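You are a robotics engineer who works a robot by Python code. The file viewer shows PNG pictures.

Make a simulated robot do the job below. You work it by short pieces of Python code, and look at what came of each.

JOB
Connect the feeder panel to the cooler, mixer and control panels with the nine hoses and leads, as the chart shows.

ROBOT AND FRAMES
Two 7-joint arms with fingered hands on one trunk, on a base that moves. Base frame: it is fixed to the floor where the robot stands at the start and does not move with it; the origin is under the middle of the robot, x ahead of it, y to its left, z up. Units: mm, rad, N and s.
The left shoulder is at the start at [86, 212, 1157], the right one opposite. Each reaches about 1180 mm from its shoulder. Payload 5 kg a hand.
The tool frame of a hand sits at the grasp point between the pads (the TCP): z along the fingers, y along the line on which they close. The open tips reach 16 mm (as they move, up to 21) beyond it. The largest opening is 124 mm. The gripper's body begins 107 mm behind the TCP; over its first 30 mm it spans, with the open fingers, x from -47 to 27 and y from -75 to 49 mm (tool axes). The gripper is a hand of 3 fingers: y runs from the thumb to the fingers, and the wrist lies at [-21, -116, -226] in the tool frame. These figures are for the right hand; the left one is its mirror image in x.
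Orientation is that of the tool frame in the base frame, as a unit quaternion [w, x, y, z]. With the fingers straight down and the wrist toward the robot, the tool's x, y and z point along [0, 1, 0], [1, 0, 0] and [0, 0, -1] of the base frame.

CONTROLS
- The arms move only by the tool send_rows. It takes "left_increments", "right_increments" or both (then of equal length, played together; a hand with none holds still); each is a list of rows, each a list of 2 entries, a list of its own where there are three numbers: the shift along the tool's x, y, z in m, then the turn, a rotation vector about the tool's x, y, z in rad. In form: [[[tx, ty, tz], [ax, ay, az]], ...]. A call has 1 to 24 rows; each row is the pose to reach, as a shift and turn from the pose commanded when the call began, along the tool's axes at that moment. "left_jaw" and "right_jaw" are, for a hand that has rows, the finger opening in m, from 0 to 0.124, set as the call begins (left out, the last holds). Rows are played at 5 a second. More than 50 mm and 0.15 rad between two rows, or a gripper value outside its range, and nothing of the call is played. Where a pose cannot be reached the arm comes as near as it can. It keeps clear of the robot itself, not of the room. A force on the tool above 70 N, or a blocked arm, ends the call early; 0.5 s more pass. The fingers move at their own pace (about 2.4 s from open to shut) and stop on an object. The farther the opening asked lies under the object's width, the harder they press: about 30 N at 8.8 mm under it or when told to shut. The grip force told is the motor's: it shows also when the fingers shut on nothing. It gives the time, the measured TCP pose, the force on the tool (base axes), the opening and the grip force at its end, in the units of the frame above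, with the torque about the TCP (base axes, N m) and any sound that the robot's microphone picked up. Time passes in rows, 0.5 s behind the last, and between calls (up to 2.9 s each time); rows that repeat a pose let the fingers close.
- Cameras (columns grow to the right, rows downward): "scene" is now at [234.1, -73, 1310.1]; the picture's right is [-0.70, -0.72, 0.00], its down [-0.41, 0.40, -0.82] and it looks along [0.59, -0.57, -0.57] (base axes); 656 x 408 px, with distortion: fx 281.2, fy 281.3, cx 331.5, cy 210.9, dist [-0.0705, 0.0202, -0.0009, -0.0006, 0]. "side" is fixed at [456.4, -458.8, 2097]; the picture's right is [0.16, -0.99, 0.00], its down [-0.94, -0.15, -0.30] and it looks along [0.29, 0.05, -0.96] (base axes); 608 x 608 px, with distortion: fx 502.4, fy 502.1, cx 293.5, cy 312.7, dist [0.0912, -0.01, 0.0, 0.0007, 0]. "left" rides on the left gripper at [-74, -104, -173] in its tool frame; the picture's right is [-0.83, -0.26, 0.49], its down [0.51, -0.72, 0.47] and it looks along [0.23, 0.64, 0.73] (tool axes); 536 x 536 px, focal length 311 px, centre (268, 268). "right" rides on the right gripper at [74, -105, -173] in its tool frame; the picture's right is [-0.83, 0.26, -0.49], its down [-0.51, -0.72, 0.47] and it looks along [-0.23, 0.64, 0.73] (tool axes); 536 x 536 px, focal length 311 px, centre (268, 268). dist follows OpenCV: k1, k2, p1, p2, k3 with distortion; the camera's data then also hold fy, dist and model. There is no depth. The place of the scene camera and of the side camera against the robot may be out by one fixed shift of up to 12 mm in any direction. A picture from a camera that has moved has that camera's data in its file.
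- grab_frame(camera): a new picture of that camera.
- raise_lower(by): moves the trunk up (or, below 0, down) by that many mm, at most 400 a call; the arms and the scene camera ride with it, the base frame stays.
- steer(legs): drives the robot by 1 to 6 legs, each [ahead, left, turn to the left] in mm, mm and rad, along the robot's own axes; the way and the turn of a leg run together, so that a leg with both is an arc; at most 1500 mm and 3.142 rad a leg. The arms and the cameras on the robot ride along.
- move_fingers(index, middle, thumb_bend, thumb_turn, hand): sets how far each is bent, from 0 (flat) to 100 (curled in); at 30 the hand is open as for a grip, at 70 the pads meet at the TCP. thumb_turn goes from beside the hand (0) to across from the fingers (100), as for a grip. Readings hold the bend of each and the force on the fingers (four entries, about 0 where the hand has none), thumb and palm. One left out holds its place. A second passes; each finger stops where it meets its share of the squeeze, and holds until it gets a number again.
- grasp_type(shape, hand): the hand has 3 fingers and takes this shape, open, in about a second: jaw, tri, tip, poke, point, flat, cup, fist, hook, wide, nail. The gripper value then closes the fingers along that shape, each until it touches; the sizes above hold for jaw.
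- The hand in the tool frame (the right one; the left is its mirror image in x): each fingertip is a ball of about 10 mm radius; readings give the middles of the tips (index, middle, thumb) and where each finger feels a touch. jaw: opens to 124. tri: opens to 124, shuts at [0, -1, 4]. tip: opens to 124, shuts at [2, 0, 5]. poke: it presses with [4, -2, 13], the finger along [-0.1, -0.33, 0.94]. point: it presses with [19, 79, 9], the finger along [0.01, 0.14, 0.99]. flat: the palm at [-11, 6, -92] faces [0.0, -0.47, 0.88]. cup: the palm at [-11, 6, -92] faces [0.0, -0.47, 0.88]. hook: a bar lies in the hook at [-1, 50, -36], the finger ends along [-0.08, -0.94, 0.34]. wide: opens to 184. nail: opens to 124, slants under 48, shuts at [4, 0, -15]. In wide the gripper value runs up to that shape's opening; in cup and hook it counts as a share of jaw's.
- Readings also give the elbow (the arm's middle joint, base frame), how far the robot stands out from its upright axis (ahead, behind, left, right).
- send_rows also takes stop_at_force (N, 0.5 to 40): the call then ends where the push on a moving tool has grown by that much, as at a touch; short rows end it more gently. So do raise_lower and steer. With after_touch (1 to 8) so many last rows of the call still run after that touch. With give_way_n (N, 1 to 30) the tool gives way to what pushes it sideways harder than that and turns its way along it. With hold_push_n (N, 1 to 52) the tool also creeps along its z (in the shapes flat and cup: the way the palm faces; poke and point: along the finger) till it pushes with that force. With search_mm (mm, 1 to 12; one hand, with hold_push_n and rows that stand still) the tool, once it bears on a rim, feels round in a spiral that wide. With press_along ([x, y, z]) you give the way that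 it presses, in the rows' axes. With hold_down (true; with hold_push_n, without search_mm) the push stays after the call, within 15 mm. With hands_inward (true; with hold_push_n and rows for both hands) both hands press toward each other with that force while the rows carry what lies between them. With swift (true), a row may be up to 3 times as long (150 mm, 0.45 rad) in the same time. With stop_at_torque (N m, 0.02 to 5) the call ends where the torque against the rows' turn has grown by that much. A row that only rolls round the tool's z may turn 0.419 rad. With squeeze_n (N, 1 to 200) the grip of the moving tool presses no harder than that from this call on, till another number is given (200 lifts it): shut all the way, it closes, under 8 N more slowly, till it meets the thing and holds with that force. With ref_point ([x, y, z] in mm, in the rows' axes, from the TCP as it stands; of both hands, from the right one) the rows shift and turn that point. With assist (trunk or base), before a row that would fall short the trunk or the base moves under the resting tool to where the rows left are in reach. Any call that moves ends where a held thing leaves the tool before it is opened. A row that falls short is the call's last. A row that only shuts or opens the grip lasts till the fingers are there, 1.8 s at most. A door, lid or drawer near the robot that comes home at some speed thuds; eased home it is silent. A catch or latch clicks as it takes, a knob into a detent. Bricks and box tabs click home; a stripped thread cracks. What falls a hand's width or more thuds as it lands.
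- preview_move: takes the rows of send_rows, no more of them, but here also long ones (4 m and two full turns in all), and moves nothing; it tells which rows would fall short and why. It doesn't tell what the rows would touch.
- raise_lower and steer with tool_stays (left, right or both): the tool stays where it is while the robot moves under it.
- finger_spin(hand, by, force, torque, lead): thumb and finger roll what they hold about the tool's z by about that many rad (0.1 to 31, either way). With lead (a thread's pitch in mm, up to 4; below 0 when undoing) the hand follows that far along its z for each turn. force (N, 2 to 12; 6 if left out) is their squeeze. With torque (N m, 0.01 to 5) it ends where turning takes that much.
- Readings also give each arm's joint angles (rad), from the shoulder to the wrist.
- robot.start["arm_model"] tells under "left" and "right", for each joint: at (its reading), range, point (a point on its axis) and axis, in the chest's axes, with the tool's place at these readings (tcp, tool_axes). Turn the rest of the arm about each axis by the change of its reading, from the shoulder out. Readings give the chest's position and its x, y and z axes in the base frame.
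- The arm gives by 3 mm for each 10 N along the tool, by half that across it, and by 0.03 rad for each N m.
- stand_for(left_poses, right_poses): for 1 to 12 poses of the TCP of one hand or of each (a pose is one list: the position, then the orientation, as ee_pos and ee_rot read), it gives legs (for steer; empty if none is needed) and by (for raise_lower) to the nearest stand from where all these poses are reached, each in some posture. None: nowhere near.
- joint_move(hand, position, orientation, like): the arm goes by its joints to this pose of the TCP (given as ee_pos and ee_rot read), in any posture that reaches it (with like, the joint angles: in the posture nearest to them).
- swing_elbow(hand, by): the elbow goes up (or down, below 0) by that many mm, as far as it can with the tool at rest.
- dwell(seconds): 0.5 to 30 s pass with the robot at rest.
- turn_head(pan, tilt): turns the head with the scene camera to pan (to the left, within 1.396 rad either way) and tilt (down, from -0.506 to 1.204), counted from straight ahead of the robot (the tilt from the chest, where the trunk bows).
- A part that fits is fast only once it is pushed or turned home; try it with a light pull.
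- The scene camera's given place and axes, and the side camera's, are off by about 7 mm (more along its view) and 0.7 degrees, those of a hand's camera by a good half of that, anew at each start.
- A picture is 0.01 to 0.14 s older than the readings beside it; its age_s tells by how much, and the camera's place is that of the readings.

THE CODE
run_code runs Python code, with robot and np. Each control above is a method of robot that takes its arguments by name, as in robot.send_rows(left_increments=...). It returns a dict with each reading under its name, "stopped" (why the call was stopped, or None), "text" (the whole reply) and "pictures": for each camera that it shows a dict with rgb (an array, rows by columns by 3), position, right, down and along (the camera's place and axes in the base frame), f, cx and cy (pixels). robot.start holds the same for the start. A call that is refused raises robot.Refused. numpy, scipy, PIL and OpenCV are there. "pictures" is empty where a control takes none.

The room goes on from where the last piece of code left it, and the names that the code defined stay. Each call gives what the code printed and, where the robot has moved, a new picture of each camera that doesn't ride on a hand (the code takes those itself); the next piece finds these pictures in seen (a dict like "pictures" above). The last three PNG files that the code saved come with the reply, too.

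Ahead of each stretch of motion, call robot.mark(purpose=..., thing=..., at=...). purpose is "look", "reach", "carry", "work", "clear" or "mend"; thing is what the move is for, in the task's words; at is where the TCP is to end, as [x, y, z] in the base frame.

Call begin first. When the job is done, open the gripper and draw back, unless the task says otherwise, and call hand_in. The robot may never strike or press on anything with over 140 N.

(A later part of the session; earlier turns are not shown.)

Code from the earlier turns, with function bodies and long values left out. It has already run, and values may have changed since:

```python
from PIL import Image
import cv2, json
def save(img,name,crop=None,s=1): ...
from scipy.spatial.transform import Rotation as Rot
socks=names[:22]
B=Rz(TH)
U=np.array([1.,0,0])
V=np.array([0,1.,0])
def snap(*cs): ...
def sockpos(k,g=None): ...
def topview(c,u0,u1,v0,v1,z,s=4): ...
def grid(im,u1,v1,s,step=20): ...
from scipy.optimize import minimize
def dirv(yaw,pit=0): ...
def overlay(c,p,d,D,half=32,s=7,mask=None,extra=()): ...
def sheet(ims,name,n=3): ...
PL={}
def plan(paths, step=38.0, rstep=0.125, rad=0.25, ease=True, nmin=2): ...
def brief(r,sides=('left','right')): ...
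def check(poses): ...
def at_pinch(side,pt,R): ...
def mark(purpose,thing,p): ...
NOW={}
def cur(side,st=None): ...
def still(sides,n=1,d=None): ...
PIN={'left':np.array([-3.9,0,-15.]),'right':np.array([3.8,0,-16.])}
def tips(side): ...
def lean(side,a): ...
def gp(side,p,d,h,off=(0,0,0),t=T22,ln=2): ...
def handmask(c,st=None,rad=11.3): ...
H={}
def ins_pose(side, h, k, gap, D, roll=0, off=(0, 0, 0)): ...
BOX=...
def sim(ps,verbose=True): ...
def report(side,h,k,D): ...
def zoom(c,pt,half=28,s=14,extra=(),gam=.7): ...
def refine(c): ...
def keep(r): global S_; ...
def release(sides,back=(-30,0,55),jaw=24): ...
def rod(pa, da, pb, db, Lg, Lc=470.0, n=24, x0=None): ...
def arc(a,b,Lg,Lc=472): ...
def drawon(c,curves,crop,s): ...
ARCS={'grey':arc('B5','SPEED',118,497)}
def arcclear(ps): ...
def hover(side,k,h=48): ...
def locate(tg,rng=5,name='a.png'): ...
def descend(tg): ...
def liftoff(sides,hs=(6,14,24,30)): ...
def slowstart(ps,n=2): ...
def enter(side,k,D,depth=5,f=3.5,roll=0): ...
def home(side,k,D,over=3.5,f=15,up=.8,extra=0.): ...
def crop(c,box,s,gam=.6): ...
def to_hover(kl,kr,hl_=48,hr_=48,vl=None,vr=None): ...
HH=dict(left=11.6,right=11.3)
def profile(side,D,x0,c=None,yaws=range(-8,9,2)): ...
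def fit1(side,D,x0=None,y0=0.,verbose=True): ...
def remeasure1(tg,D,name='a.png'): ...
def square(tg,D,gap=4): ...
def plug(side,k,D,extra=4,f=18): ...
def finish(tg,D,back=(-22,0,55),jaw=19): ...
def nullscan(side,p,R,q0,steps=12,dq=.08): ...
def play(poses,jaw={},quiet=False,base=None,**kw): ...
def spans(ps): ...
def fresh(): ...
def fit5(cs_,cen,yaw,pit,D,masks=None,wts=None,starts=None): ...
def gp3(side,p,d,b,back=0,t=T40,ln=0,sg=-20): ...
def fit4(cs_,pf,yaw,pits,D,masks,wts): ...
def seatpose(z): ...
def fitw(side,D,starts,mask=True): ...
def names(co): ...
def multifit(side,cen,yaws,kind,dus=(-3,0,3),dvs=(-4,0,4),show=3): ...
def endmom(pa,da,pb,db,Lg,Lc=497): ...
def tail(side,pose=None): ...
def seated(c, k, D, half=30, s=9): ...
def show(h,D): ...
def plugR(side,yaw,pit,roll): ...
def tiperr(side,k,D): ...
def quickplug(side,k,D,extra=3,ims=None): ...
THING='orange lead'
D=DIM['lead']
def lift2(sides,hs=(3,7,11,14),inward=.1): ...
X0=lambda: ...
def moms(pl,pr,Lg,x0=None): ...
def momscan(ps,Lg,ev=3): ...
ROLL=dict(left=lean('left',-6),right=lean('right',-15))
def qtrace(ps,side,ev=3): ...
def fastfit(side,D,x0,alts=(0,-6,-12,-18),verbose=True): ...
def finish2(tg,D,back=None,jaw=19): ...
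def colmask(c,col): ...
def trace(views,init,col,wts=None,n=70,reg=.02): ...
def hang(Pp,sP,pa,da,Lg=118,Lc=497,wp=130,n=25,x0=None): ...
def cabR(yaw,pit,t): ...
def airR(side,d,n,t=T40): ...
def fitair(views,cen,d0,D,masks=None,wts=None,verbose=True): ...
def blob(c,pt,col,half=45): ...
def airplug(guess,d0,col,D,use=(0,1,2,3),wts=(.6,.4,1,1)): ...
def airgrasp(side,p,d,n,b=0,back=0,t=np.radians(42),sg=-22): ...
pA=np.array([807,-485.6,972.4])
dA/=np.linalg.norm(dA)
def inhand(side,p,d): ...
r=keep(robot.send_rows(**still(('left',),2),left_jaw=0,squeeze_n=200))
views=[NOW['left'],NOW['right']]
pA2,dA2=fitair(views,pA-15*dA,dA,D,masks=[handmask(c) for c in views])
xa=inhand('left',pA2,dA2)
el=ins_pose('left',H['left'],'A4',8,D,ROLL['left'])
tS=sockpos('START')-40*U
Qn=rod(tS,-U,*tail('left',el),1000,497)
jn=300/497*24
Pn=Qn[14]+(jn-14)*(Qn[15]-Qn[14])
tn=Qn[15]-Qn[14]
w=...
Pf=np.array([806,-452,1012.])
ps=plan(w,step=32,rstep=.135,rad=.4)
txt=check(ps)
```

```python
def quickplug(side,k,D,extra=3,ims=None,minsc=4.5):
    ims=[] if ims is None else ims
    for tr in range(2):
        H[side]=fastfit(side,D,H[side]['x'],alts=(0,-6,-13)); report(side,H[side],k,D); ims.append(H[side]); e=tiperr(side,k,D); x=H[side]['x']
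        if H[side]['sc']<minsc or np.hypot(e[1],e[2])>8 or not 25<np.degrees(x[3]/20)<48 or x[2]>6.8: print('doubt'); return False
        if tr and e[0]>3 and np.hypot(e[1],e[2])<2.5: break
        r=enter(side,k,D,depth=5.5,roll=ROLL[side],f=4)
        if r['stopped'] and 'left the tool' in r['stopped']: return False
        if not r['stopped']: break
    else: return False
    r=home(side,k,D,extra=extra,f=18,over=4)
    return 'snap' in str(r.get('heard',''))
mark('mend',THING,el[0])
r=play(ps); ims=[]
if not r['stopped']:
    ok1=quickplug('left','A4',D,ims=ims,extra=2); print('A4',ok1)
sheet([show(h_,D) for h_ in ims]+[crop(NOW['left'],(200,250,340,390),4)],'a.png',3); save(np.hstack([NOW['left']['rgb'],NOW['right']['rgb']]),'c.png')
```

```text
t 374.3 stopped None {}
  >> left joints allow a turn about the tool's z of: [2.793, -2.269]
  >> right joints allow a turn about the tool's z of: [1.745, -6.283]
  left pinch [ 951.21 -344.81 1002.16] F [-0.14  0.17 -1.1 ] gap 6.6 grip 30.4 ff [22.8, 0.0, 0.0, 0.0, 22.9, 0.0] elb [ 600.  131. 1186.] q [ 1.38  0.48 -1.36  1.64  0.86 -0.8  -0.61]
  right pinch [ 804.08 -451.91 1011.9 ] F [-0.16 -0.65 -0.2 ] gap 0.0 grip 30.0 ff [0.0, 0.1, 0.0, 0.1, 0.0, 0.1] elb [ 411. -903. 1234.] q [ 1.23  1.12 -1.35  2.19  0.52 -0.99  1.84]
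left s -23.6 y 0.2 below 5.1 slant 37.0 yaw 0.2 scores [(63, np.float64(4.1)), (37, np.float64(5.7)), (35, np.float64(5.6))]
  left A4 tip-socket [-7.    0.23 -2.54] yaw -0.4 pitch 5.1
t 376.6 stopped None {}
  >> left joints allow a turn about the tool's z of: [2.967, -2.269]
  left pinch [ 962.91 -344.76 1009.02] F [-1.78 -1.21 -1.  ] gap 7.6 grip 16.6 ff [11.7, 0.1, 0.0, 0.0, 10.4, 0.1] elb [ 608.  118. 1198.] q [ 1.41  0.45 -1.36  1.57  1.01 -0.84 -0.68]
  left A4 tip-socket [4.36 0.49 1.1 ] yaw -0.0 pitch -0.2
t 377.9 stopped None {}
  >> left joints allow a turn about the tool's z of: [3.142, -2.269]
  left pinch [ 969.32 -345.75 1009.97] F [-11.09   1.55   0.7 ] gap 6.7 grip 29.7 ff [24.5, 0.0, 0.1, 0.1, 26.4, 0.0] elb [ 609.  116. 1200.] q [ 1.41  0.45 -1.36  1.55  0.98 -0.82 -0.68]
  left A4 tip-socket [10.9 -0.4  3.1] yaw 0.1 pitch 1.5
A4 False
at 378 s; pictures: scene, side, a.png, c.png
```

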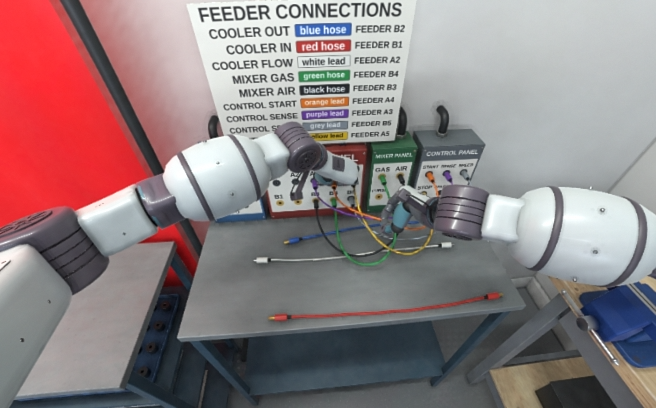

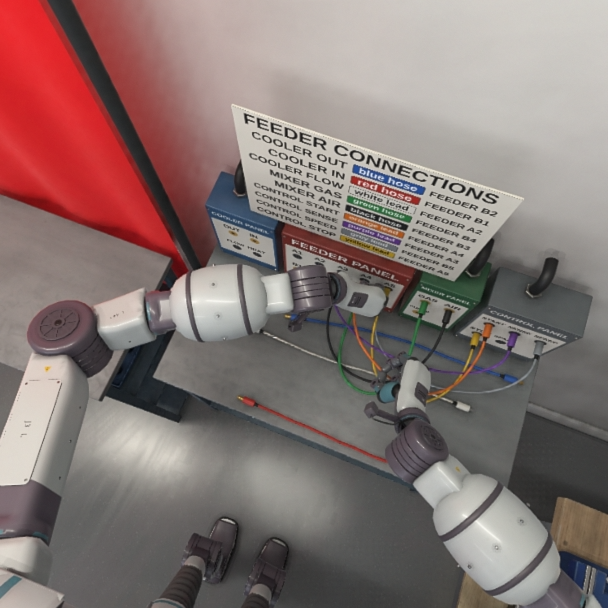

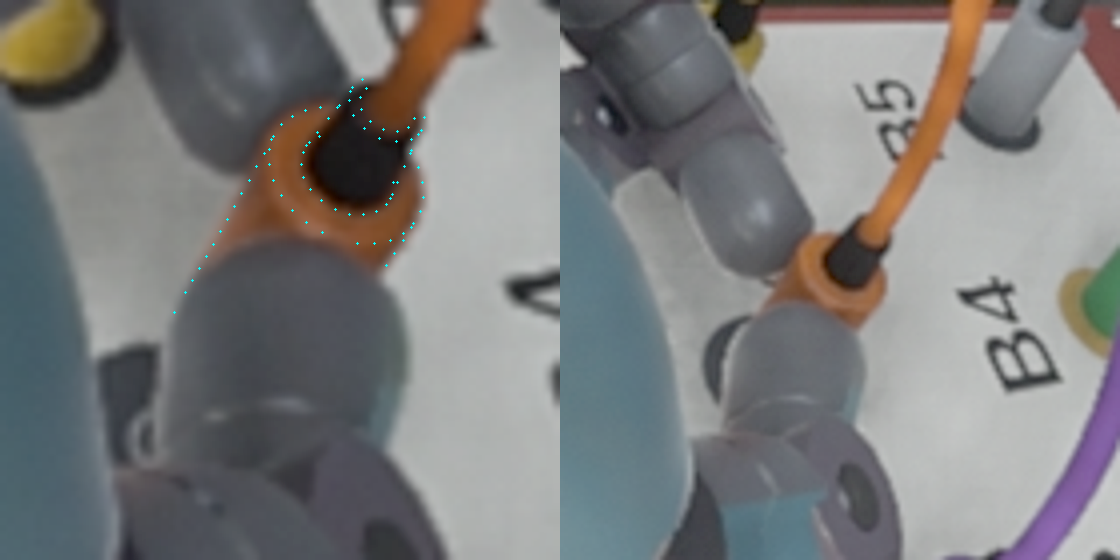

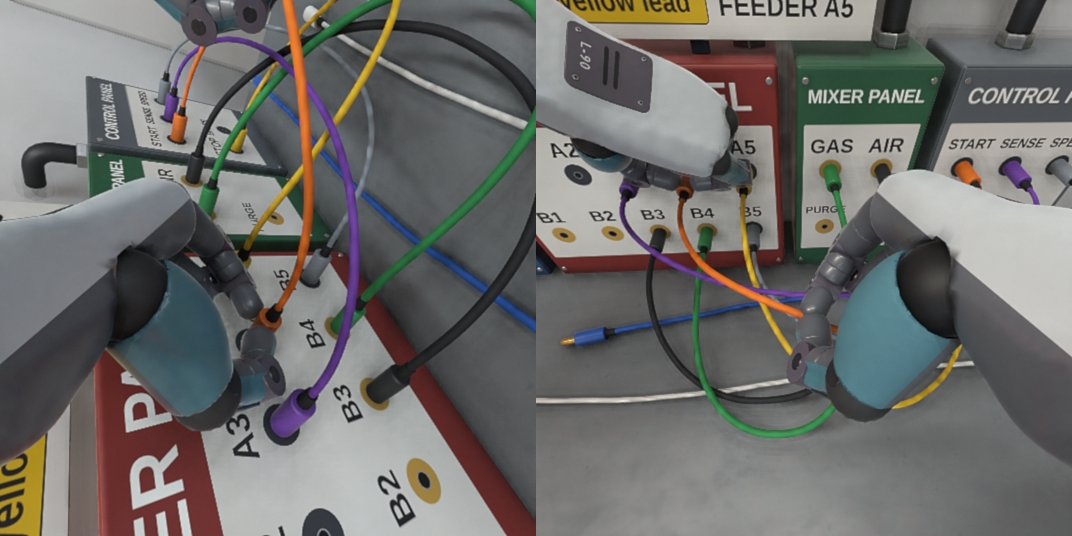

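```python
H['left']=fastfit('left',D,H['left']['x'],alts=(0,-6)); report('left',H['left'],'A4',D); im0=show(H['left'],D)
e=tiperr('left','A4',D)
if e[0]>3 and np.hypot(e[1],e[2])<3:
    p,R=cur('left'); piv=PIN['left']+[0,0,2]; w=[]
    for i in range(1,4):
        Rn=Rot.from_rotvec(-V*np.radians(1.0*i)).as_matrix()@R; w.append((p+R@piv+np.array([1.5*i,0,-.7*i])-Rn@piv,Rn))
    mark('work',THING,w[-1][0]); r=play(dict(left=w),stop_at_force=10)
    H['left']=fastfit('left',D,H['left']['x'],alts=(0,4,-4)); report('left',H['left'],'A4',D)
sheet([im0,show(H['left'],D)],'a.png')
```

```text
left s -21.6 y 0.4 below 7.7 slant 31.1 yaw 0.7 scores [(31, np.float64(5.8)), (31, np.float64(5.8))]
  left A4 tip-socket [7.73 0.92 3.81] yaw -0.9 pitch 7.4
at 378 s; pictures: a.png
```

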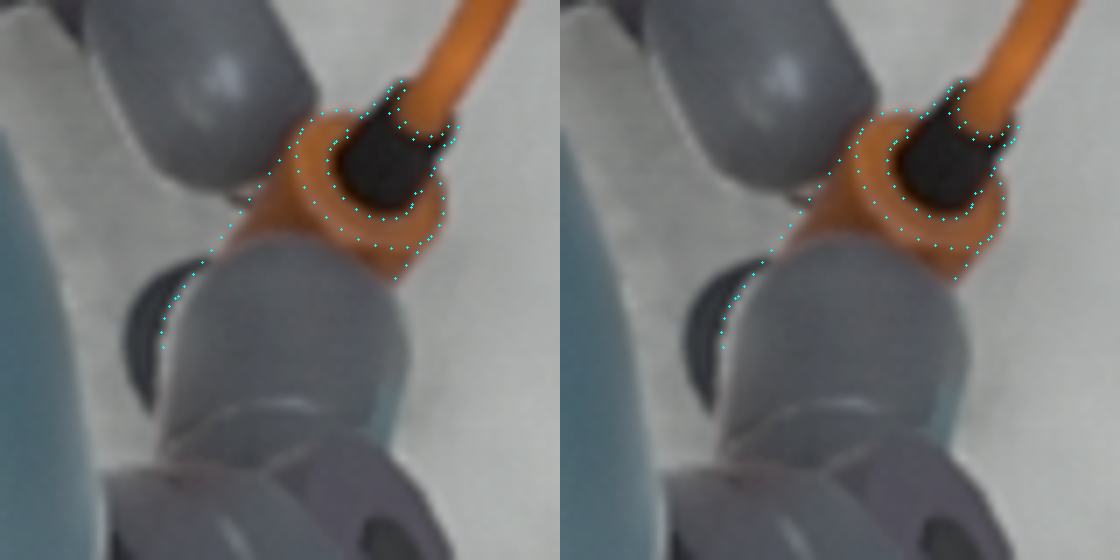

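```python
fresh(); views=[NOW['left'],NOW['right']]; p,R=cur('left'); h=H['left']
pA2,dA2=fitair(views,p+R@(h['a']-15*h['d']),R@h['d']+np.array([0,.001,0]),D,masks=[handmask(NOW['left']),None],wts=[1,1])
print('front-socket',pA2-sockpos('A4'),'tip',pA2+11.5*dA2-sockpos('A4')); inhand('left',pA2,dA2)
sheet([overlay(NOW['left'],pA2,dA2,D,40,7),overlay(NOW['right'],pA2,dA2,D,28,10),zoom(NOW['right'],sockpos('A4')-30*U,28,10,extra=[sockpos('A4')-U*a for a in(0,30,40,50)]),zoom(NOW['left'],sockpos('A4')-30*U,40,7,extra=[sockpos('A4')-U*a for a in(0,30,40,50)])],'a.png',2)
```

```text
-1079 [ 989.34 -342.67 1004.62] [ 0.99 -0.04  0.11]
  -1079 [ 989.41 -342.66 1004.62] [ 0.99 -0.04  0.11]
  -1079 [ 989.4  -342.67 1004.61] [ 0.99 -0.04  0.11]
  -1042 [ 989.51 -343.13 1002.06] [ 1.   -0.05  0.04]
front-socket [-3.9   0.58  1.92] tip [7.52 0.14 3.19]
s -21.5 y 0.5 below 7.7 slant 31.9 yaw 2.0
at 378 s; pictures: a.png
```

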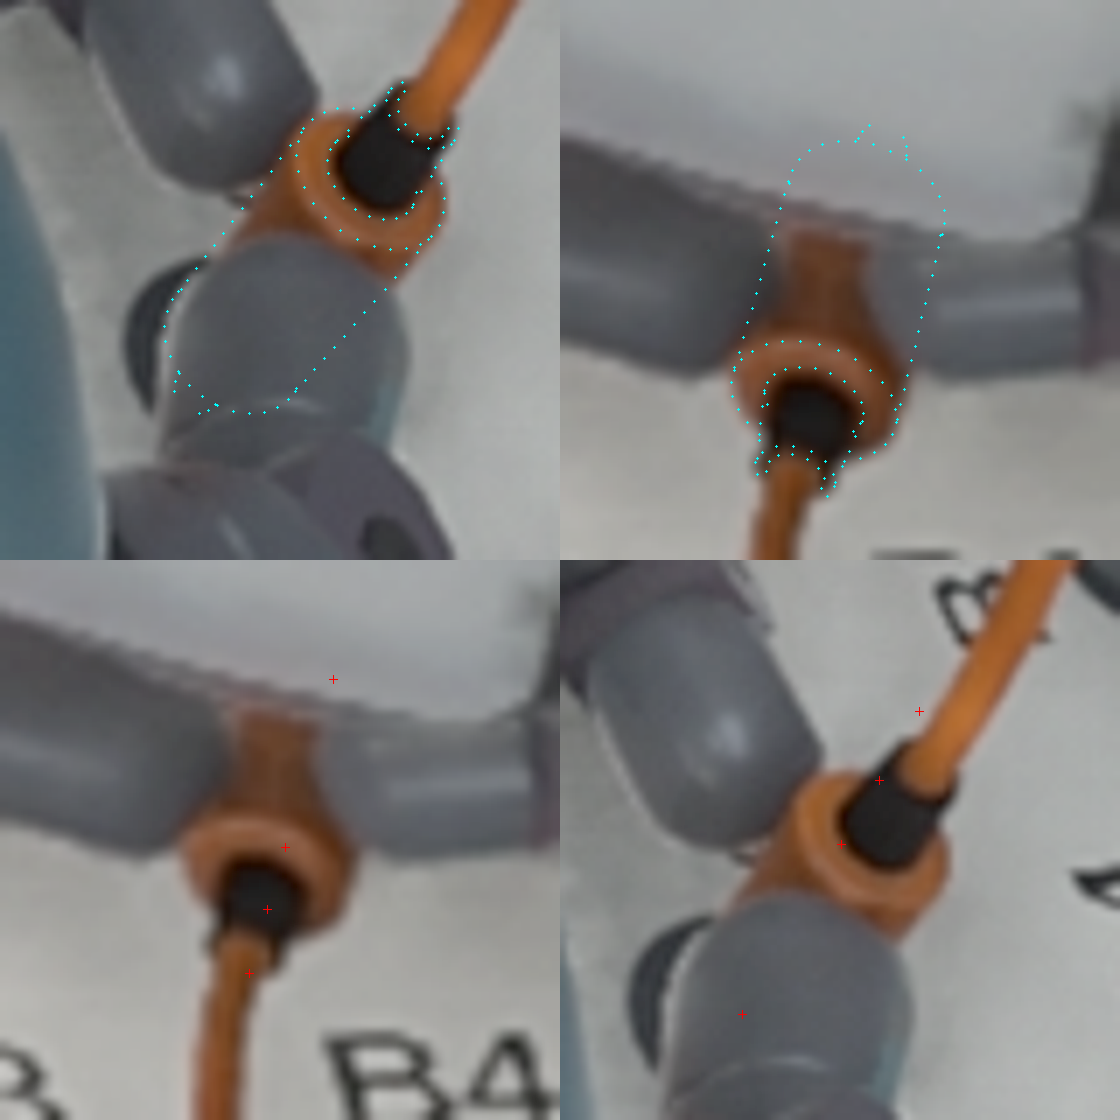

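```python
p,R=cur('left'); mark('mend',THING,p+[-3,0,-5])
r=play(dict(left=[(p+np.array([-4.2,0,0]),R),(p+np.array([-4.2,0,-1]),R),(p+np.array([-4.2,0,-3.5]),R),(p+np.array([-4.2,0,-5.2]),R)]),jaw=dict(left=15))
H['left']=fastfit('left',D,np.array([3,.5,3.5,np.radians(33)*20,0]),alts=(0,4,-4)); report('left',H['left'],'A4',D); im0=show(H['left'],D); tips('left')
views=[NOW['left'],NOW['right']]
pA2,dA2=fitair(views,pA2-15*dA2,dA2,D,masks=[handmask(NOW['left']),None],verbose=False); print('front-socket',pA2-sockpos('A4'),dA2); xa=inhand('left',pA2,dA2)
sheet([overlay(NOW['left'],pA2,dA2,D,40,7),overlay(NOW['right'],pA2,dA2,D,28,10)],'a.png',2)
```

```text
t 379.2 stopped None {}
  >> left joints allow a turn about the tool's z of: [2.967, -2.094]
  left pinch [ 970.83 -343.89 1004.22] F [0.5  1.44 3.5 ] gap 14.9 grip 0.0 ff [2.7, 0.0, 0.1, 0.0, 0.7, 0.1] elb [ 611.  118. 1198.] q [ 1.4   0.45 -1.36  1.55  0.98 -0.81 -0.68]
left s -20.9 y 1.1 below 2.4 slant 34.4 yaw 1.6 scores [(34, np.float64(5.8)), (34, np.float64(5.8)), (34, np.float64(5.7))]
  left A4 tip-socket [7.94 0.1  1.14] yaw -1.6 pitch 4.0
 tips left [array([ 967.89, -359.37, 1002.05]), array([ 969.54, -323.39, 1006.22])] touch [array([ 962.77, -393.26, 1002.9 ]), None, array([ 966.39, -291.96, 1006.21])]
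front-socket [-3.76 -0.1   0.11] [ 1.   -0.05  0.06]
s -20.7 y 1.3 below 2.5 slant 34.8 yaw 2.7
at 379 s; pictures: scene, side, a.png
```

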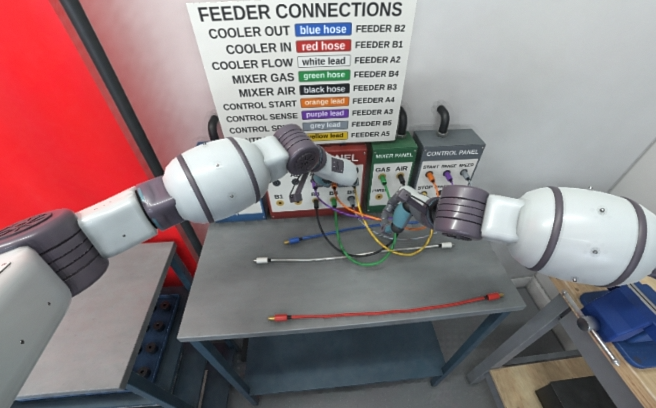

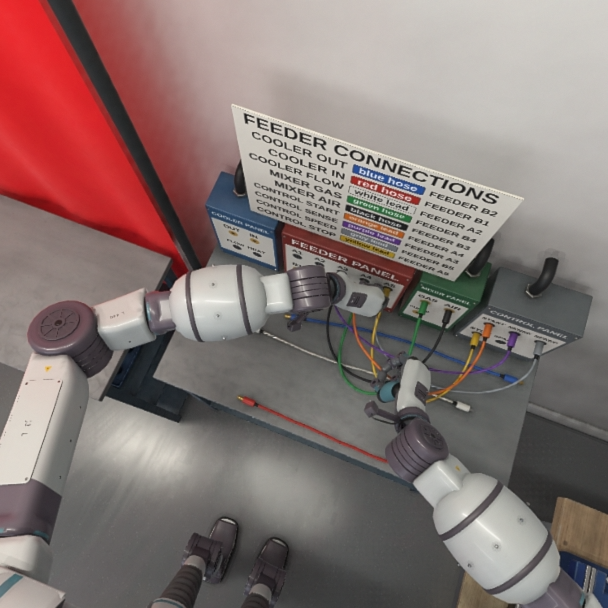

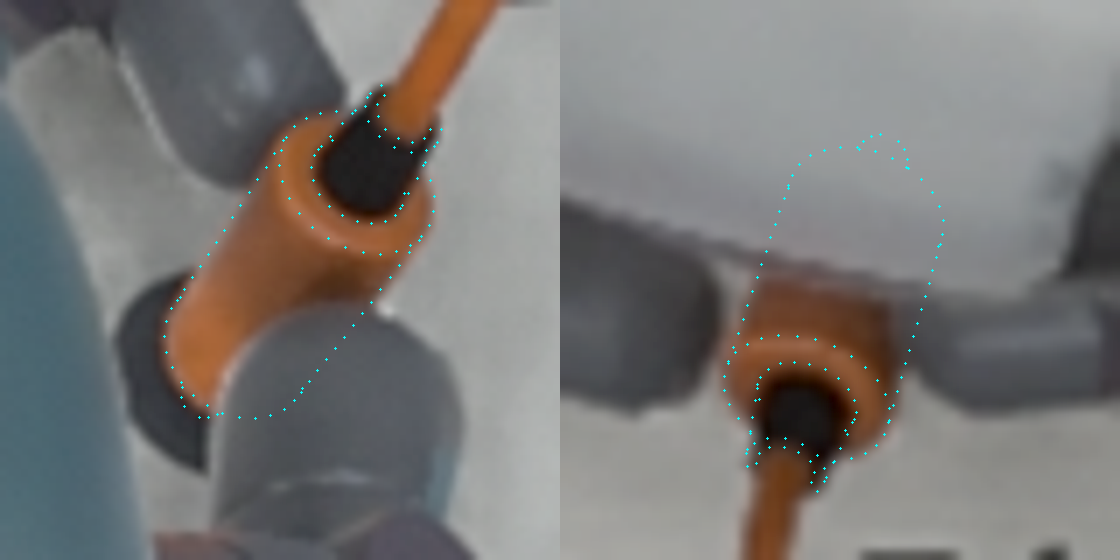

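```python
p,R=cur('left'); mark('work',THING,p+U*4)
r=play(dict(left=[(p+np.array([-.3,0,.8]),R)]*2),jaw=dict(left=0))
p,R=cur('left'); piv=PIN['left']+[0,0,2]; w=[]
for i in range(1,5):
    Rn=Rot.from_rotvec(-V*np.radians(.6*i)).as_matrix()@R; w.append((p+R@piv+np.array([2.25*i,0,.15*i])-Rn@piv,Rn))
r=play(dict(left=w),stop_at_force=17); tips('left')
H['left']=fastfit('left',D,H['left']['x'],alts=(0,4,-4)); report('left',H['left'],'A4',D); save(show(H['left'],D),'a.png')
```

```text
t 380.5 stopped None {}
  >> left joints allow a turn about the tool's z of: [2.967, -2.094]
  left pinch [ 970.25 -345.01 1004.  ] F [-0.59  1.3   0.6 ] gap 8.5 grip 16.0 ff [24.6, 0.0, 0.0, 0.0, 23.5, 0.0] elb [ 611.  118. 1198.] q [ 1.4   0.45 -1.36  1.55  0.98 -0.81 -0.68]
t 381.8 stopped None {}
  >> left joints allow a turn about the tool's z of: [2.967, -2.094]
  left pinch [ 975.62 -344.08 1006.9 ] F [-9.46  5.29  2.2 ] gap 8.5 grip 30.3 ff [26.8, 0.0, 0.0, 0.0, 27.7, 0.1] elb [ 608.  118. 1192.] q [ 1.4   0.45 -1.36  1.56  0.93 -0.78 -0.68]
 tips left [array([ 972.11, -356.62, 1001.4 ]), array([ 973.03, -328.85, 1009.28])] touch [array([ 976.51, -349.  , 1000.87]), None, array([ 978.88, -335.84, 1005.16])]
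left s -20.3 y 0.7 below 2.1 slant 40.7 yaw -0.4 scores [(41, np.float64(5.4)), (41, np.float64(5.4)), (35, np.float64(4.9))]
  left A4 tip-socket [11.15  0.42  0.86] yaw 0.6 pitch 0.7
at 382 s; pictures: scene, side, a.png
```

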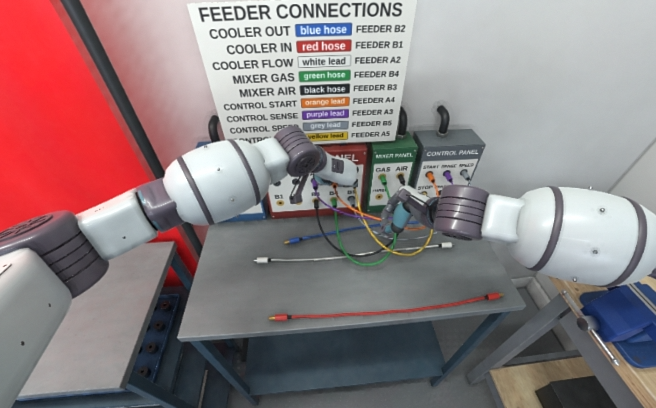

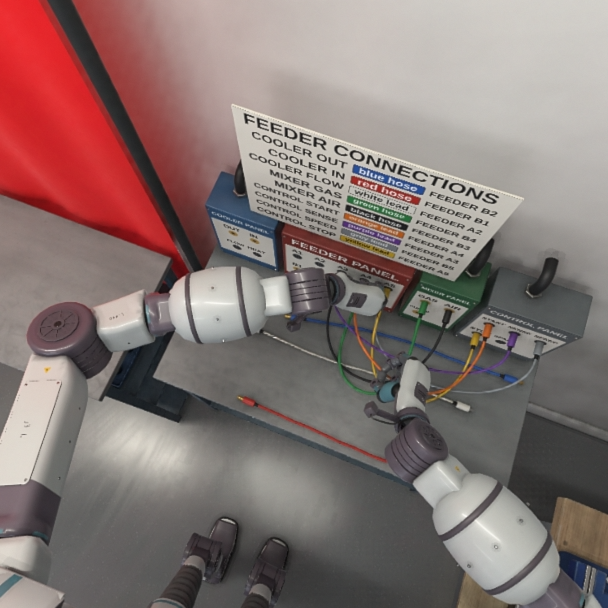

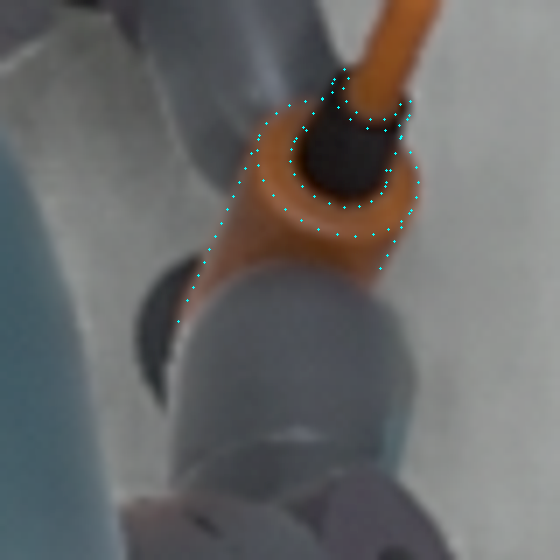

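```python
H['left']=fastfit('left',D,H['left']['x'],alts=(0,-4)); report('left',H['left'],'A4',D)
print(B.T@np.array(S_['left_wrist_force']), cur('left')[0], cur('right')[0])
sheet([show(H['left'],D)],'a.png') if False else None
```

```text
left s -20.4 y 0.7 below 2.2 slant 40.4 yaw -0.7 scores [(41, np.float64(5.4)), (40, np.float64(5.4))]
  left A4 tip-socket [11.29  0.6   0.98] yaw 1.0 pitch 1.1
[-9.46  5.29  2.2 ] [ 988.47 -343.14  998.28] [ 804.63 -446.81  997.41]
at 382 s; pictures: none, as the robot has not moved
```

```python
p,R=cur('left')
mark('work',THING,p+U*3.5)
w=[(p+np.array([1.2*(i+1),min(1.2,.6*(i+1)),0.2]),R) for i in range(3)]
r=play({'left':w},stop_at_force=9)
print(r['text'][:600]); 
H['left']=fastfit('left',D,H['left']['x'],alts=(0,-4)); report('left',H['left'],'A4',D)
sheet([show(H['left'],D)],'a.png')
```

```text
t 382.9 stopped None {'heard': 'snap'}
  >> left joints allow a turn about the tool's z of: [2.967, -2.094]
  >> heard: snap
  left pinch [ 976.88 -344.82 1006.2 ] F [-14.5    3.06  -0.9 ] gap 8.7 grip 29.2 ff [29.1, 0.0, 0.0, 0.1, 32.0, 0.0] elb [ 609.  117. 1193.] q [ 1.4   0.45 -1.36  1.55  0.94 -0.78 -0.69]
t: 382.9
left_ee_pos: [893.1, -547.5, 998.0]
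left_ee_rot: [-0.012, 0.927, -0.117, 0.357]
left_wrist_force: [-13.5, 6.1, -0.9]
left_wrist_torque: [-0.01, -0.02, -0.13]
left_finger_gap: 8.7
left_grasp_force: 29.2
left_shape: nail
left_bend: [74.0, 100.0, 50.0, 100.0]
left_finger forces: [29.1, 0.0, 0.0, 0.1, 32.0, 0.0]
left_fingertips: [[-5.8, 13.2, -13.3], [12.4, -2.8, -70.6], [-5.2, -15.4, -17.3]]
left_touch: [[-0.7, 5.5, -8.7], -, [-2.2, -9.1, -9.9]]
left_joint angles: [1.398, 0.447, -1.36, 1.552, 0.939, -0.784, -0.689]
left_elbow: [619.9, -16.4, 1193.2]
right_ee_pos: [689.0, -610.4, 999.0]
r
left s -19.1 y 0.4 below 2.7 slant 39.7 yaw -1.0 scores [(40, np.float64(5.6)), (40, np.float64(5.5))]
  left A4 tip-socket [12.89  0.02  1.03] yaw 1.0 pitch 1.8
at 383 s; pictures: scene, side, a.png
```

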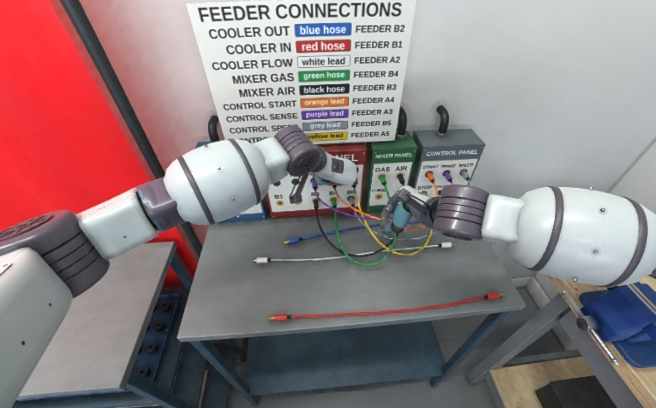

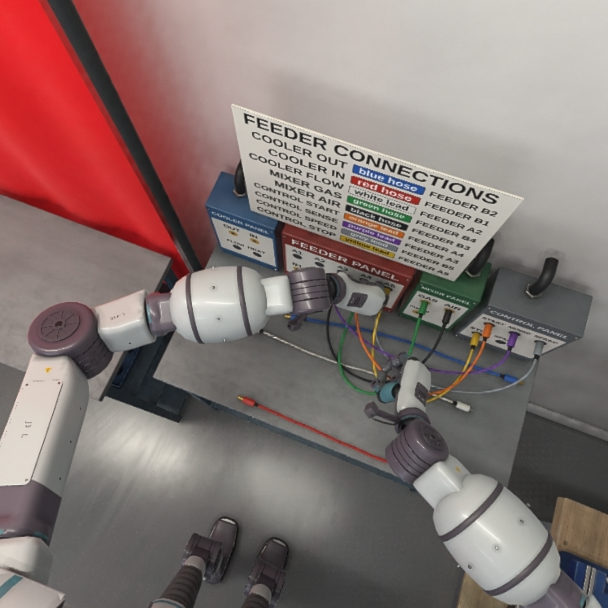

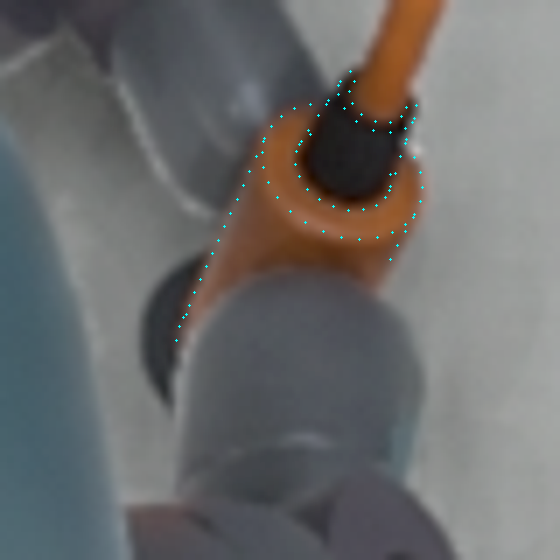

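```python
ok=finish2(dict(left='A4'),D,jaw=17)
fresh()
print(cur('left')[0],cur('right')[0])
Image.fromarray(np.hstack([NOW['left']['rgb'],NOW['right']['rgb']])).save('a.png')
```

```text
t 383.8 stopped None {}
  >> left joints allow a turn about the tool's z of: [2.967, -2.094]
  left pinch [ 975.82 -344.4  1006.07] F [ 5.06 -0.22  2.1 ] gap 6.9 grip 30.3 ff [27.5, 0.1, 0.0, 0.0, 24.9, 0.1] elb [ 606.  119. 1188.] q [ 1.39  0.45 -1.36  1.57  0.93 -0.79 -0.68]
  left A4 tip-socket [12.13 -0.12  1.14] yaw 0.4 pitch 3.0
stayed home True
{'left': 9.3}
{'left': 17.3}
t 386.5 stopped None {}
  >> left joints allow a turn about the tool's z of: [3.316, -2.443]
  left pinch [ 953.86 -349.42 1056.93] F [-0.47 -0.21 -0.1 ] gap 17.9 grip 0.1 ff [0.0, 0.0, 0.0, 0.0, 0.0, 0.0] elb [ 612.  128. 1213.] q [ 1.44  0.47 -1.34  1.66  0.93 -0.87 -0.62]
[ 966.73 -348.41 1048.32] [ 805.76 -447.76  996.67]
at 386 s; pictures: scene, side, a.png
```

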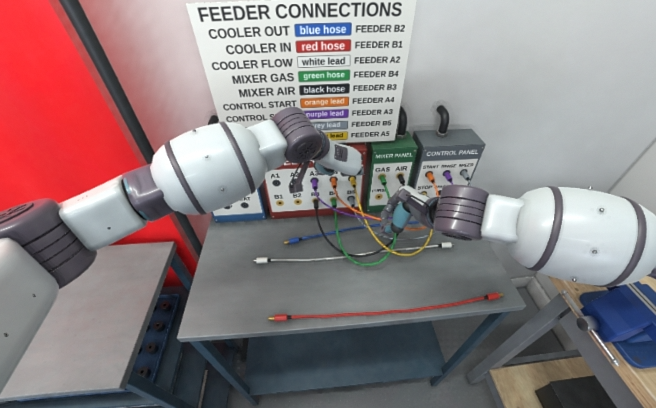

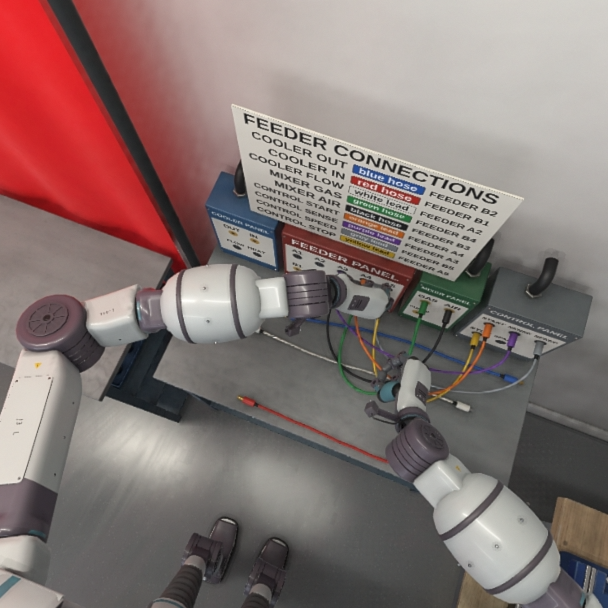

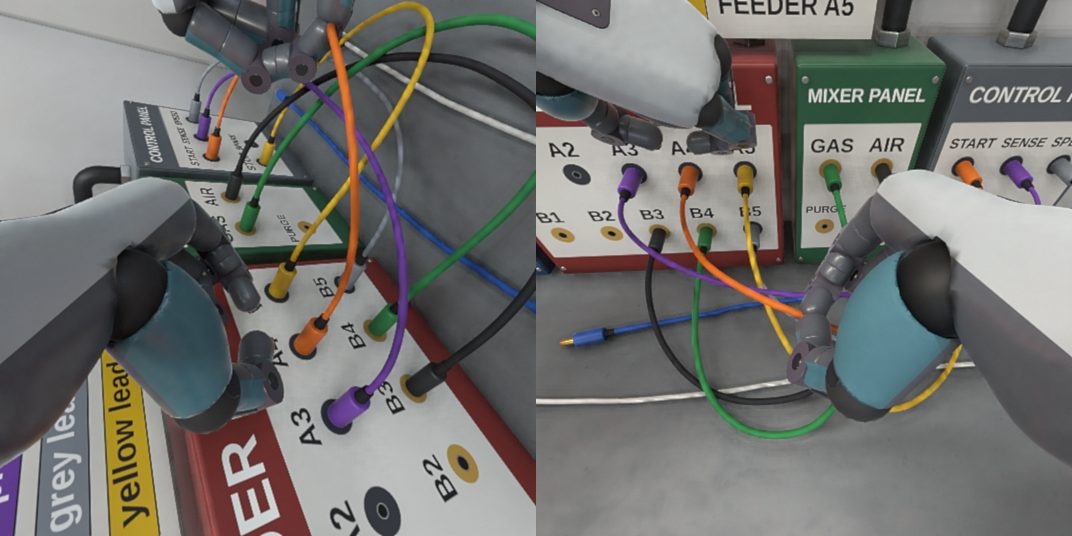

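```python
cs=snap('scene','side')
a=grid(topview(cs['scene'],600,1000,-820,100,857,1.5),1000,100,1.5,50)
b=grid(topview(cs['side'],600,1000,-820,100,857,1.5),1000,100,1.5,50)
Image.fromarray(np.vstack([a,b])).save('a.png')
print(BOX); print({k:sockpos(k) for k in socks}); print(HH,PIN)
```

```text
{'vise': ([445, -1010, 890], [600, -885, 1026]), 'handle': ([440, -890, 890], [610, -825, 965]), 'wood': ([-600, -1500, 0], [715, -895, 900]), 'table': ([620, -808, 0], [1100, 70, 850]), 'ltable': ([520, 164, 0], [930, 1200, 850]), 'panel': ([993, -792, 850], [1100, 50, 1100]), 'chart': ([1013, -516, 1100], [1030, -52, 1500]), 'pole': ([960, 85, 0], [1040, 135, 2000]), 'screen': ([985, 100, 0], [1030, 1500, 2000])}
{'OUT': array([ 993.68,   -9.39, 1002.7 ]), 'IN': array([ 993.6 ,  -65.43, 1002.7 ]), 'FLOW': array([993.68,  -9.39, 922.81]), 'HEAT': array([993.6 , -65.43, 922.81]), 'A1': array([ 993.46, -175.12, 1002.7 ]), 'A2': array([ 993.39, -231.17, 1002.7 ]), 'A3': array([ 993.31, -287.21, 1002.7 ]), 'A4': array([ 993.24, -343.25, 1002.7 ]), 'A5': array([ 993.17, -399.29, 1002.7 ]), 'B1': array([ 993.46, -175.12,  922.81]), 'B2': array([ 993.39, -231.17,  922.81]), 'B3': array([ 993.31, -287.21,  922.81]), 'B4': array([ 993.24, -343.25,  922.81]), 'B5': array([ 993.17, -399.29,  922.81]), 'GAS': array([ 993.05, -489.05, 1002.7 ]), 'AIR': array([ 992.98, -545.09, 1002.7 ]), 'PURGE': array([ 993.05, -489.05,  922.81]), 'START': array([ 992.86, -636.05, 1002.7 ]), 'SENSE': array([ 992.78, -692.1 , 1002.7 ]), 'SPEED': array([ 992.71, -748.14, 1002.7 ]), 'STOP': array([ 992.86, -636.05,  922.81]), 'SPARE': array([ 992.78, -692.1 ,  922.81])}
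{'left': 11.6, 'right': 11.3} {'left': array([ -3.9,   0. , -15. ]), 'right': array([  3.8,   0. , -16. ])}
at 386 s; pictures: a.png
```

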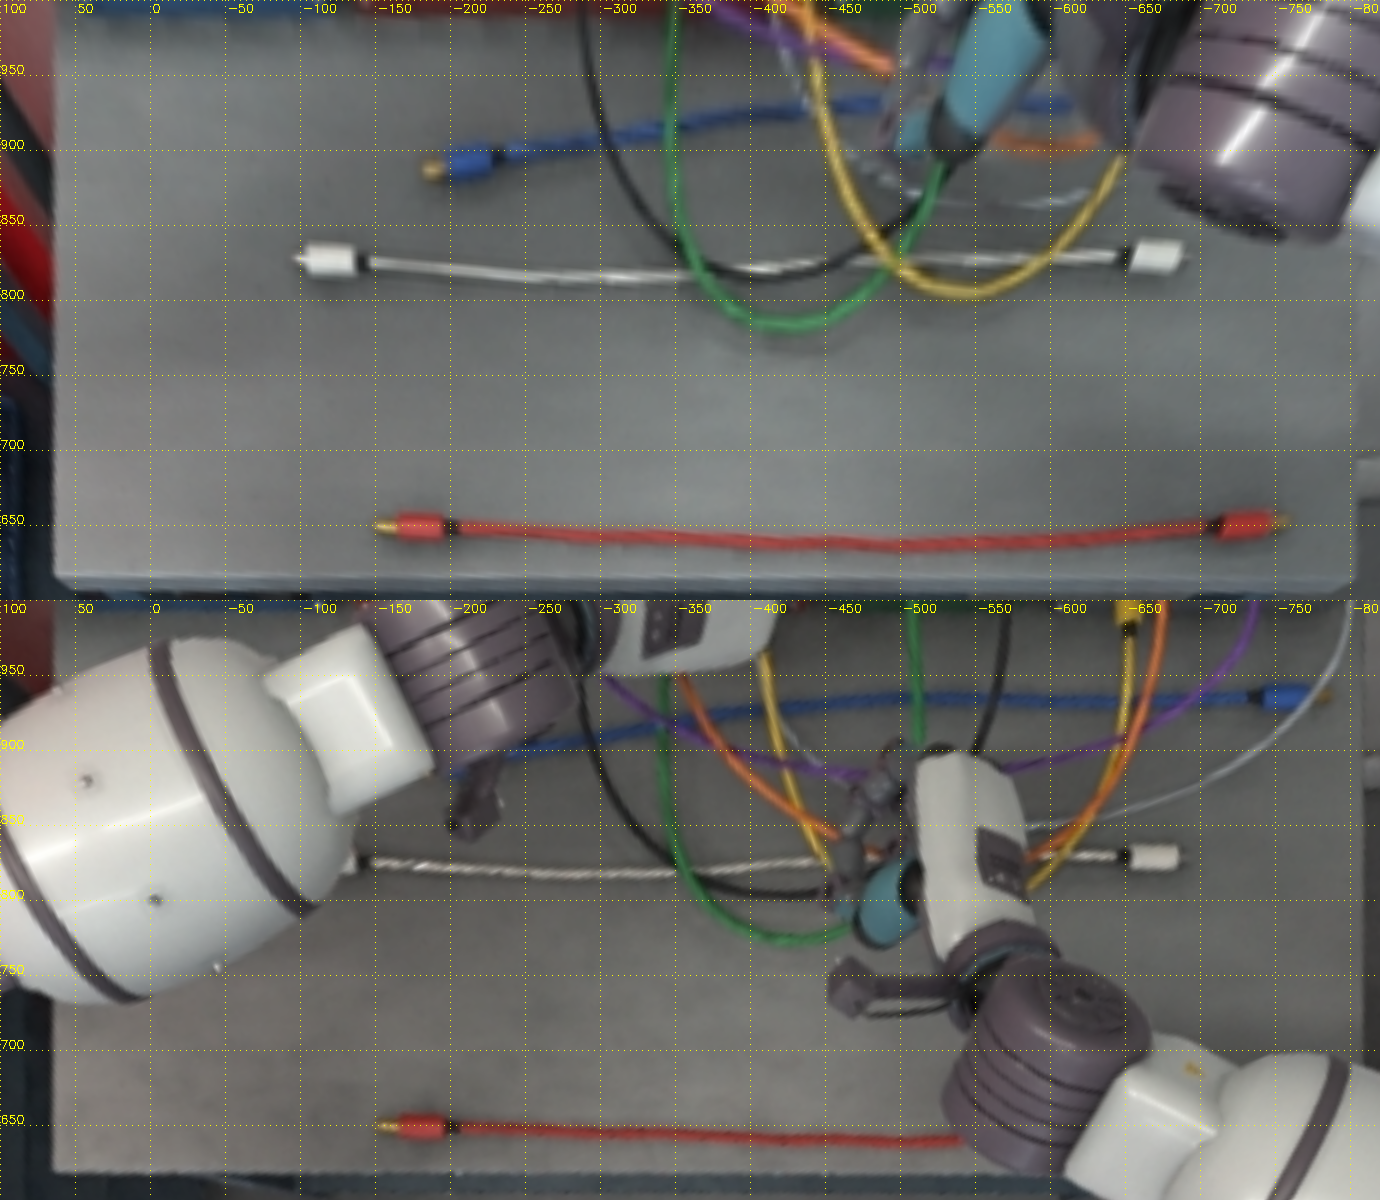

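```python
PL['whL']=(np.array([826.5,-120+15,857.6]),dirv(np.radians(86),0)); PL['whR']=(np.array([828.5,-671-15,857.6]),dirv(np.radians(-90),0))
PL['reL']=(np.array([649.,-181+15,857.4]),dirv(np.radians(90),0)); PL['reR']=(np.array([650.,-731-15,857.4]),dirv(np.radians(-86),0))
Qo=arc('A4','START',118,497); print(np.round(Qo[::3])); 
Qo2=Qo.copy(); s_=np.linspace(0,1,len(Qo)); Qo2[:,2]+=45*np.sin(np.pi*s_)**2; ARCS['orange']=Qo2
print({k:np.round(Q[12]) for k,Q in ARCS.items()})
print(cur('right')[1], cur('left')[1])
for t in(0,12,22,40):
  for ln in(4,12):
    ps={'right':[gp('right',*PL['whR'],h,t=np.radians(t),ln=ln) for h in(48,11)]}
    print(t,ln); arcclear(ps)
sheet([drawon(cs['side'],[(Q,(255,0,255)) for Q in ARCS.values()],(300,270,560,450),4)],'a.png')
```

```text
[[ 953. -343. 1003.]
 [ 896. -354.  983.]
 [ 856. -383.  947.]
 [ 831. -430.  915.]
 [ 822. -490.  902.]
 [ 831. -549.  915.]
 [ 856. -596.  947.]
 [ 896. -625.  983.]
 [ 953. -636. 1003.]]
{'grey': array([ 841., -588.,  889.]), 'black': array([ 790., -432.,  900.]), 'green': array([ 768., -443.,  890.]), 'yellow': array([ 808., -492.,  905.]), 'purple': array([ 864., -490.,  980.]), 'orange': array([ 822., -490.,  947.])}
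[[ 0.3   0.94  0.17]
 [ 0.82 -0.34  0.46]
 [ 0.49 -0.   -0.87]] [[ 0.75  0.01  0.66]
 [-0.06 -0.99  0.08]
 [ 0.66 -0.1  -0.74]]
0 4
 arcs right {'grey': (-15, 1, 8), 'yellow': (27, 0, 13), 'purple': (18, 0, 8), 'orange': (31, 0, 8)}
0 12
 arcs right {'grey': (-5, 1, 8), 'yellow': (27, 1, 13), 'purple': (29, 0, 8), 'orange': (38, 0, 8)}
12 4
 arcs right {'grey': (-9, 0, 14), 'yellow': (22, 0, 13), 'purple': (10, 0, 8), 'orange': (17, 0, 8)}
12 12
 arcs right {'grey': (-8, 0, 14), 'yellow': (23, 1, 13), 'purple': (21, 0, 8), 'orange': (24, 0, 8)}
22 4
 arcs right {'grey': (-14, 0, 14), 'yellow': (17, 1, 8), 'purple': (5, 0, 8), 'orange': (5, 0, 8)}
22 12
 arcs right {'grey': (-10, 0, 14), 'yellow': (20, 1, 13), 'purple': (16, 0, 8), 'orange': (13, 0, 8)}
40 4
 arcs right {'grey': (-9, 0, 14), 'yellow': (0, 1, 8), 'purple': (0, 0, 8), 'orange': (-13, 0, 8)}
40 12
 arcs right {'grey': (-6, 0, 14), 'yellow': (6, 1, 8), 'purple': (9, 0, 8), 'orange': (-6, 0, 8)}
at 386 s; pictures: a.png
```

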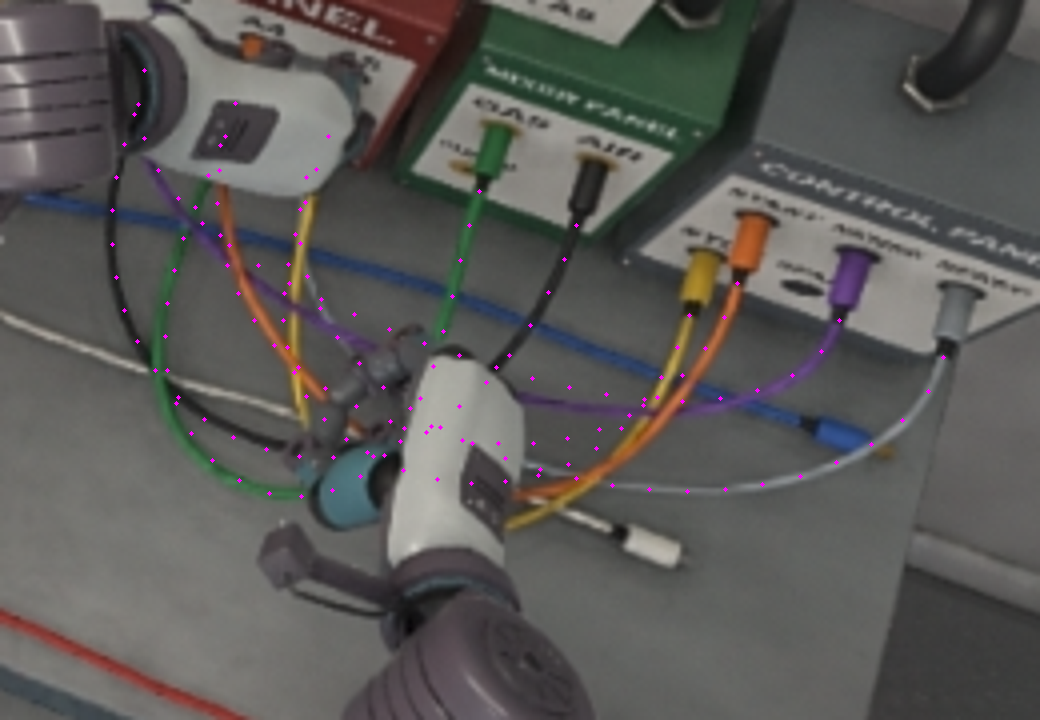

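```python
import time
def dragsim(Q0,heads,Lg=118,mu=.7,wp=130,rc=2.6,it=6):
    # Q0: nodes from the held tail to the free tail, plus the free plug's front; heads: (tail point, cable direction)
    n=len(Q0)-1; l=np.r_[np.full(n-1,497/(n-1)),40.]; Q=Q0.copy(); wt=np.r_[l[:-1],0.]; wt[-2]=l[0]/2+wp*.38; wt[-1]=wp*.62
    zf=np.full(n,850+rc); zf[-2:]=857.6; kc=30.; N=wt.copy(); out=[]
    for pa,da in heads:
        Qp=Q.copy(); Q=Q+(pa-Q[0])*np.exp(-np.arange(n+1)/6)[:,None]
        def E(x):
            X=np.vstack([pa,x.reshape(-1,3)]); e=np.diff(X,axis=0); ln=np.linalg.norm(e,axis=1); t=e/ln[:,None]
            cb=np.full(n,Lg**3/l[0]); cb[0]*=2; cb[-1]*=2; k=np.diff(np.vstack([da,t]),axis=0)
            en=.5*(cb[:,None]*k*k).sum(); gk=cb[:,None]*k; gt=gk-np.vstack([gk[1:],np.zeros(3)])
            ge=(gt-t*(gt*t).sum(1)[:,None])/ln[:,None]+300*(ln-l)[:,None]*t; en+=150*((ln-l)**2).sum()
            g=ge-np.vstack([ge[1:],np.zeros(3)]); pen=np.maximum(zf-X[1:,2],0); en+=(wt*X[1:,2]).sum()+.5*kc*(pen**2).sum(); g[:,2]+=wt-kc*pen
            dx=X[1:,:2]-Qp[1:,:2]; m=np.sqrt((dx**2).sum(1)+.1); en+=mu*(N*m).sum(); g[:,:2]+=mu*(N/m)[:,None]*dx
            return en,g.ravel()
        for j in range(2):
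            s=minimize(E,Q[1:].ravel(),jac=True,method='L-BFGS-B',options=dict(maxiter=1500,maxfun=3000,ftol=1e-12,maxcor=30)); Q=np.vstack([pa,s.x.reshape(-1,3)]); N=.5*N+.5*kc*np.maximum(zf-Q[1:,2],0)
        out.append(Q.copy())
    return out
def headpath(way,step=20):
    W=np.array(way,float); d=np.r_[0,np.cumsum(np.linalg.norm(np.diff(W[:,:3],axis=0),axis=1))]; from scipy.interpolate import PchipInterpolator as PI
    X=PI(d,W)(np.linspace(0,d[-1],int(d[-1]/step)+2)); return [(x[:3]-18*dirv(*np.radians(x[3:5])),-dirv(*np.radians(x[3:5]))) for x in X]
def plotsim(outs,name='a.png',ev=4):
    im=np.full((620,1250,3),255,np.uint8); tp=lambda Q:np.c_[420-Q[:,1],1100-Q[:,0]].astype(np.int32)
    for b in('table','ltable','panel','pole'): 
        lo,hi=BOX[b]; q=tp(np.array([lo,hi],float)); cv2.rectangle(im,tuple(map(int,q[0])),tuple(map(int,q[1])),(150,150,150))
    for Q in ARCS.values(): cv2.polylines(im,[tp(Q)],False,(0,160,0),1)
    for o,col in outs:
        for Q in o[::ev]: cv2.polylines(im,[tp(Q)],False,tuple(int(200+c*.2) for c in col),1)
        cv2.polylines(im,[tp(o[-1])],False,col,2)
    Image.fromarray(im).save(name)
Q0=np.array([[825-7*np.sin(np.pi*i/20),-147-497*i/20,853] for i in range(21)]+[[828,-684,857.6]])
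way=[(826,-128,858,88,0),(800,-90,880,92,10),(715,20,885,92,10),(700,130,885,88,10),(740,220,890,70,10),(830,150,905,30,10),(900,30,922,5,6),(950,-9,923,0,0),(971,-9,923,0,0)]
t0=time.time(); outs=[(dragsim(Q0,headpath(way),mu=mu),col) for mu,col in((.4,(255,0,0)),(.9,(0,0,255)))]; print(time.time()-t0)
for o,c in outs: print(np.round(o[-1][-2:]))
plotsim(outs)
```

```text
4.1295061111450195
[[ 762. -311.  854.]
 [ 784. -344.  855.]]
[[ 773. -306.  854.]
 [ 783. -345.  855.]]
at 386 s; pictures: a.png
```

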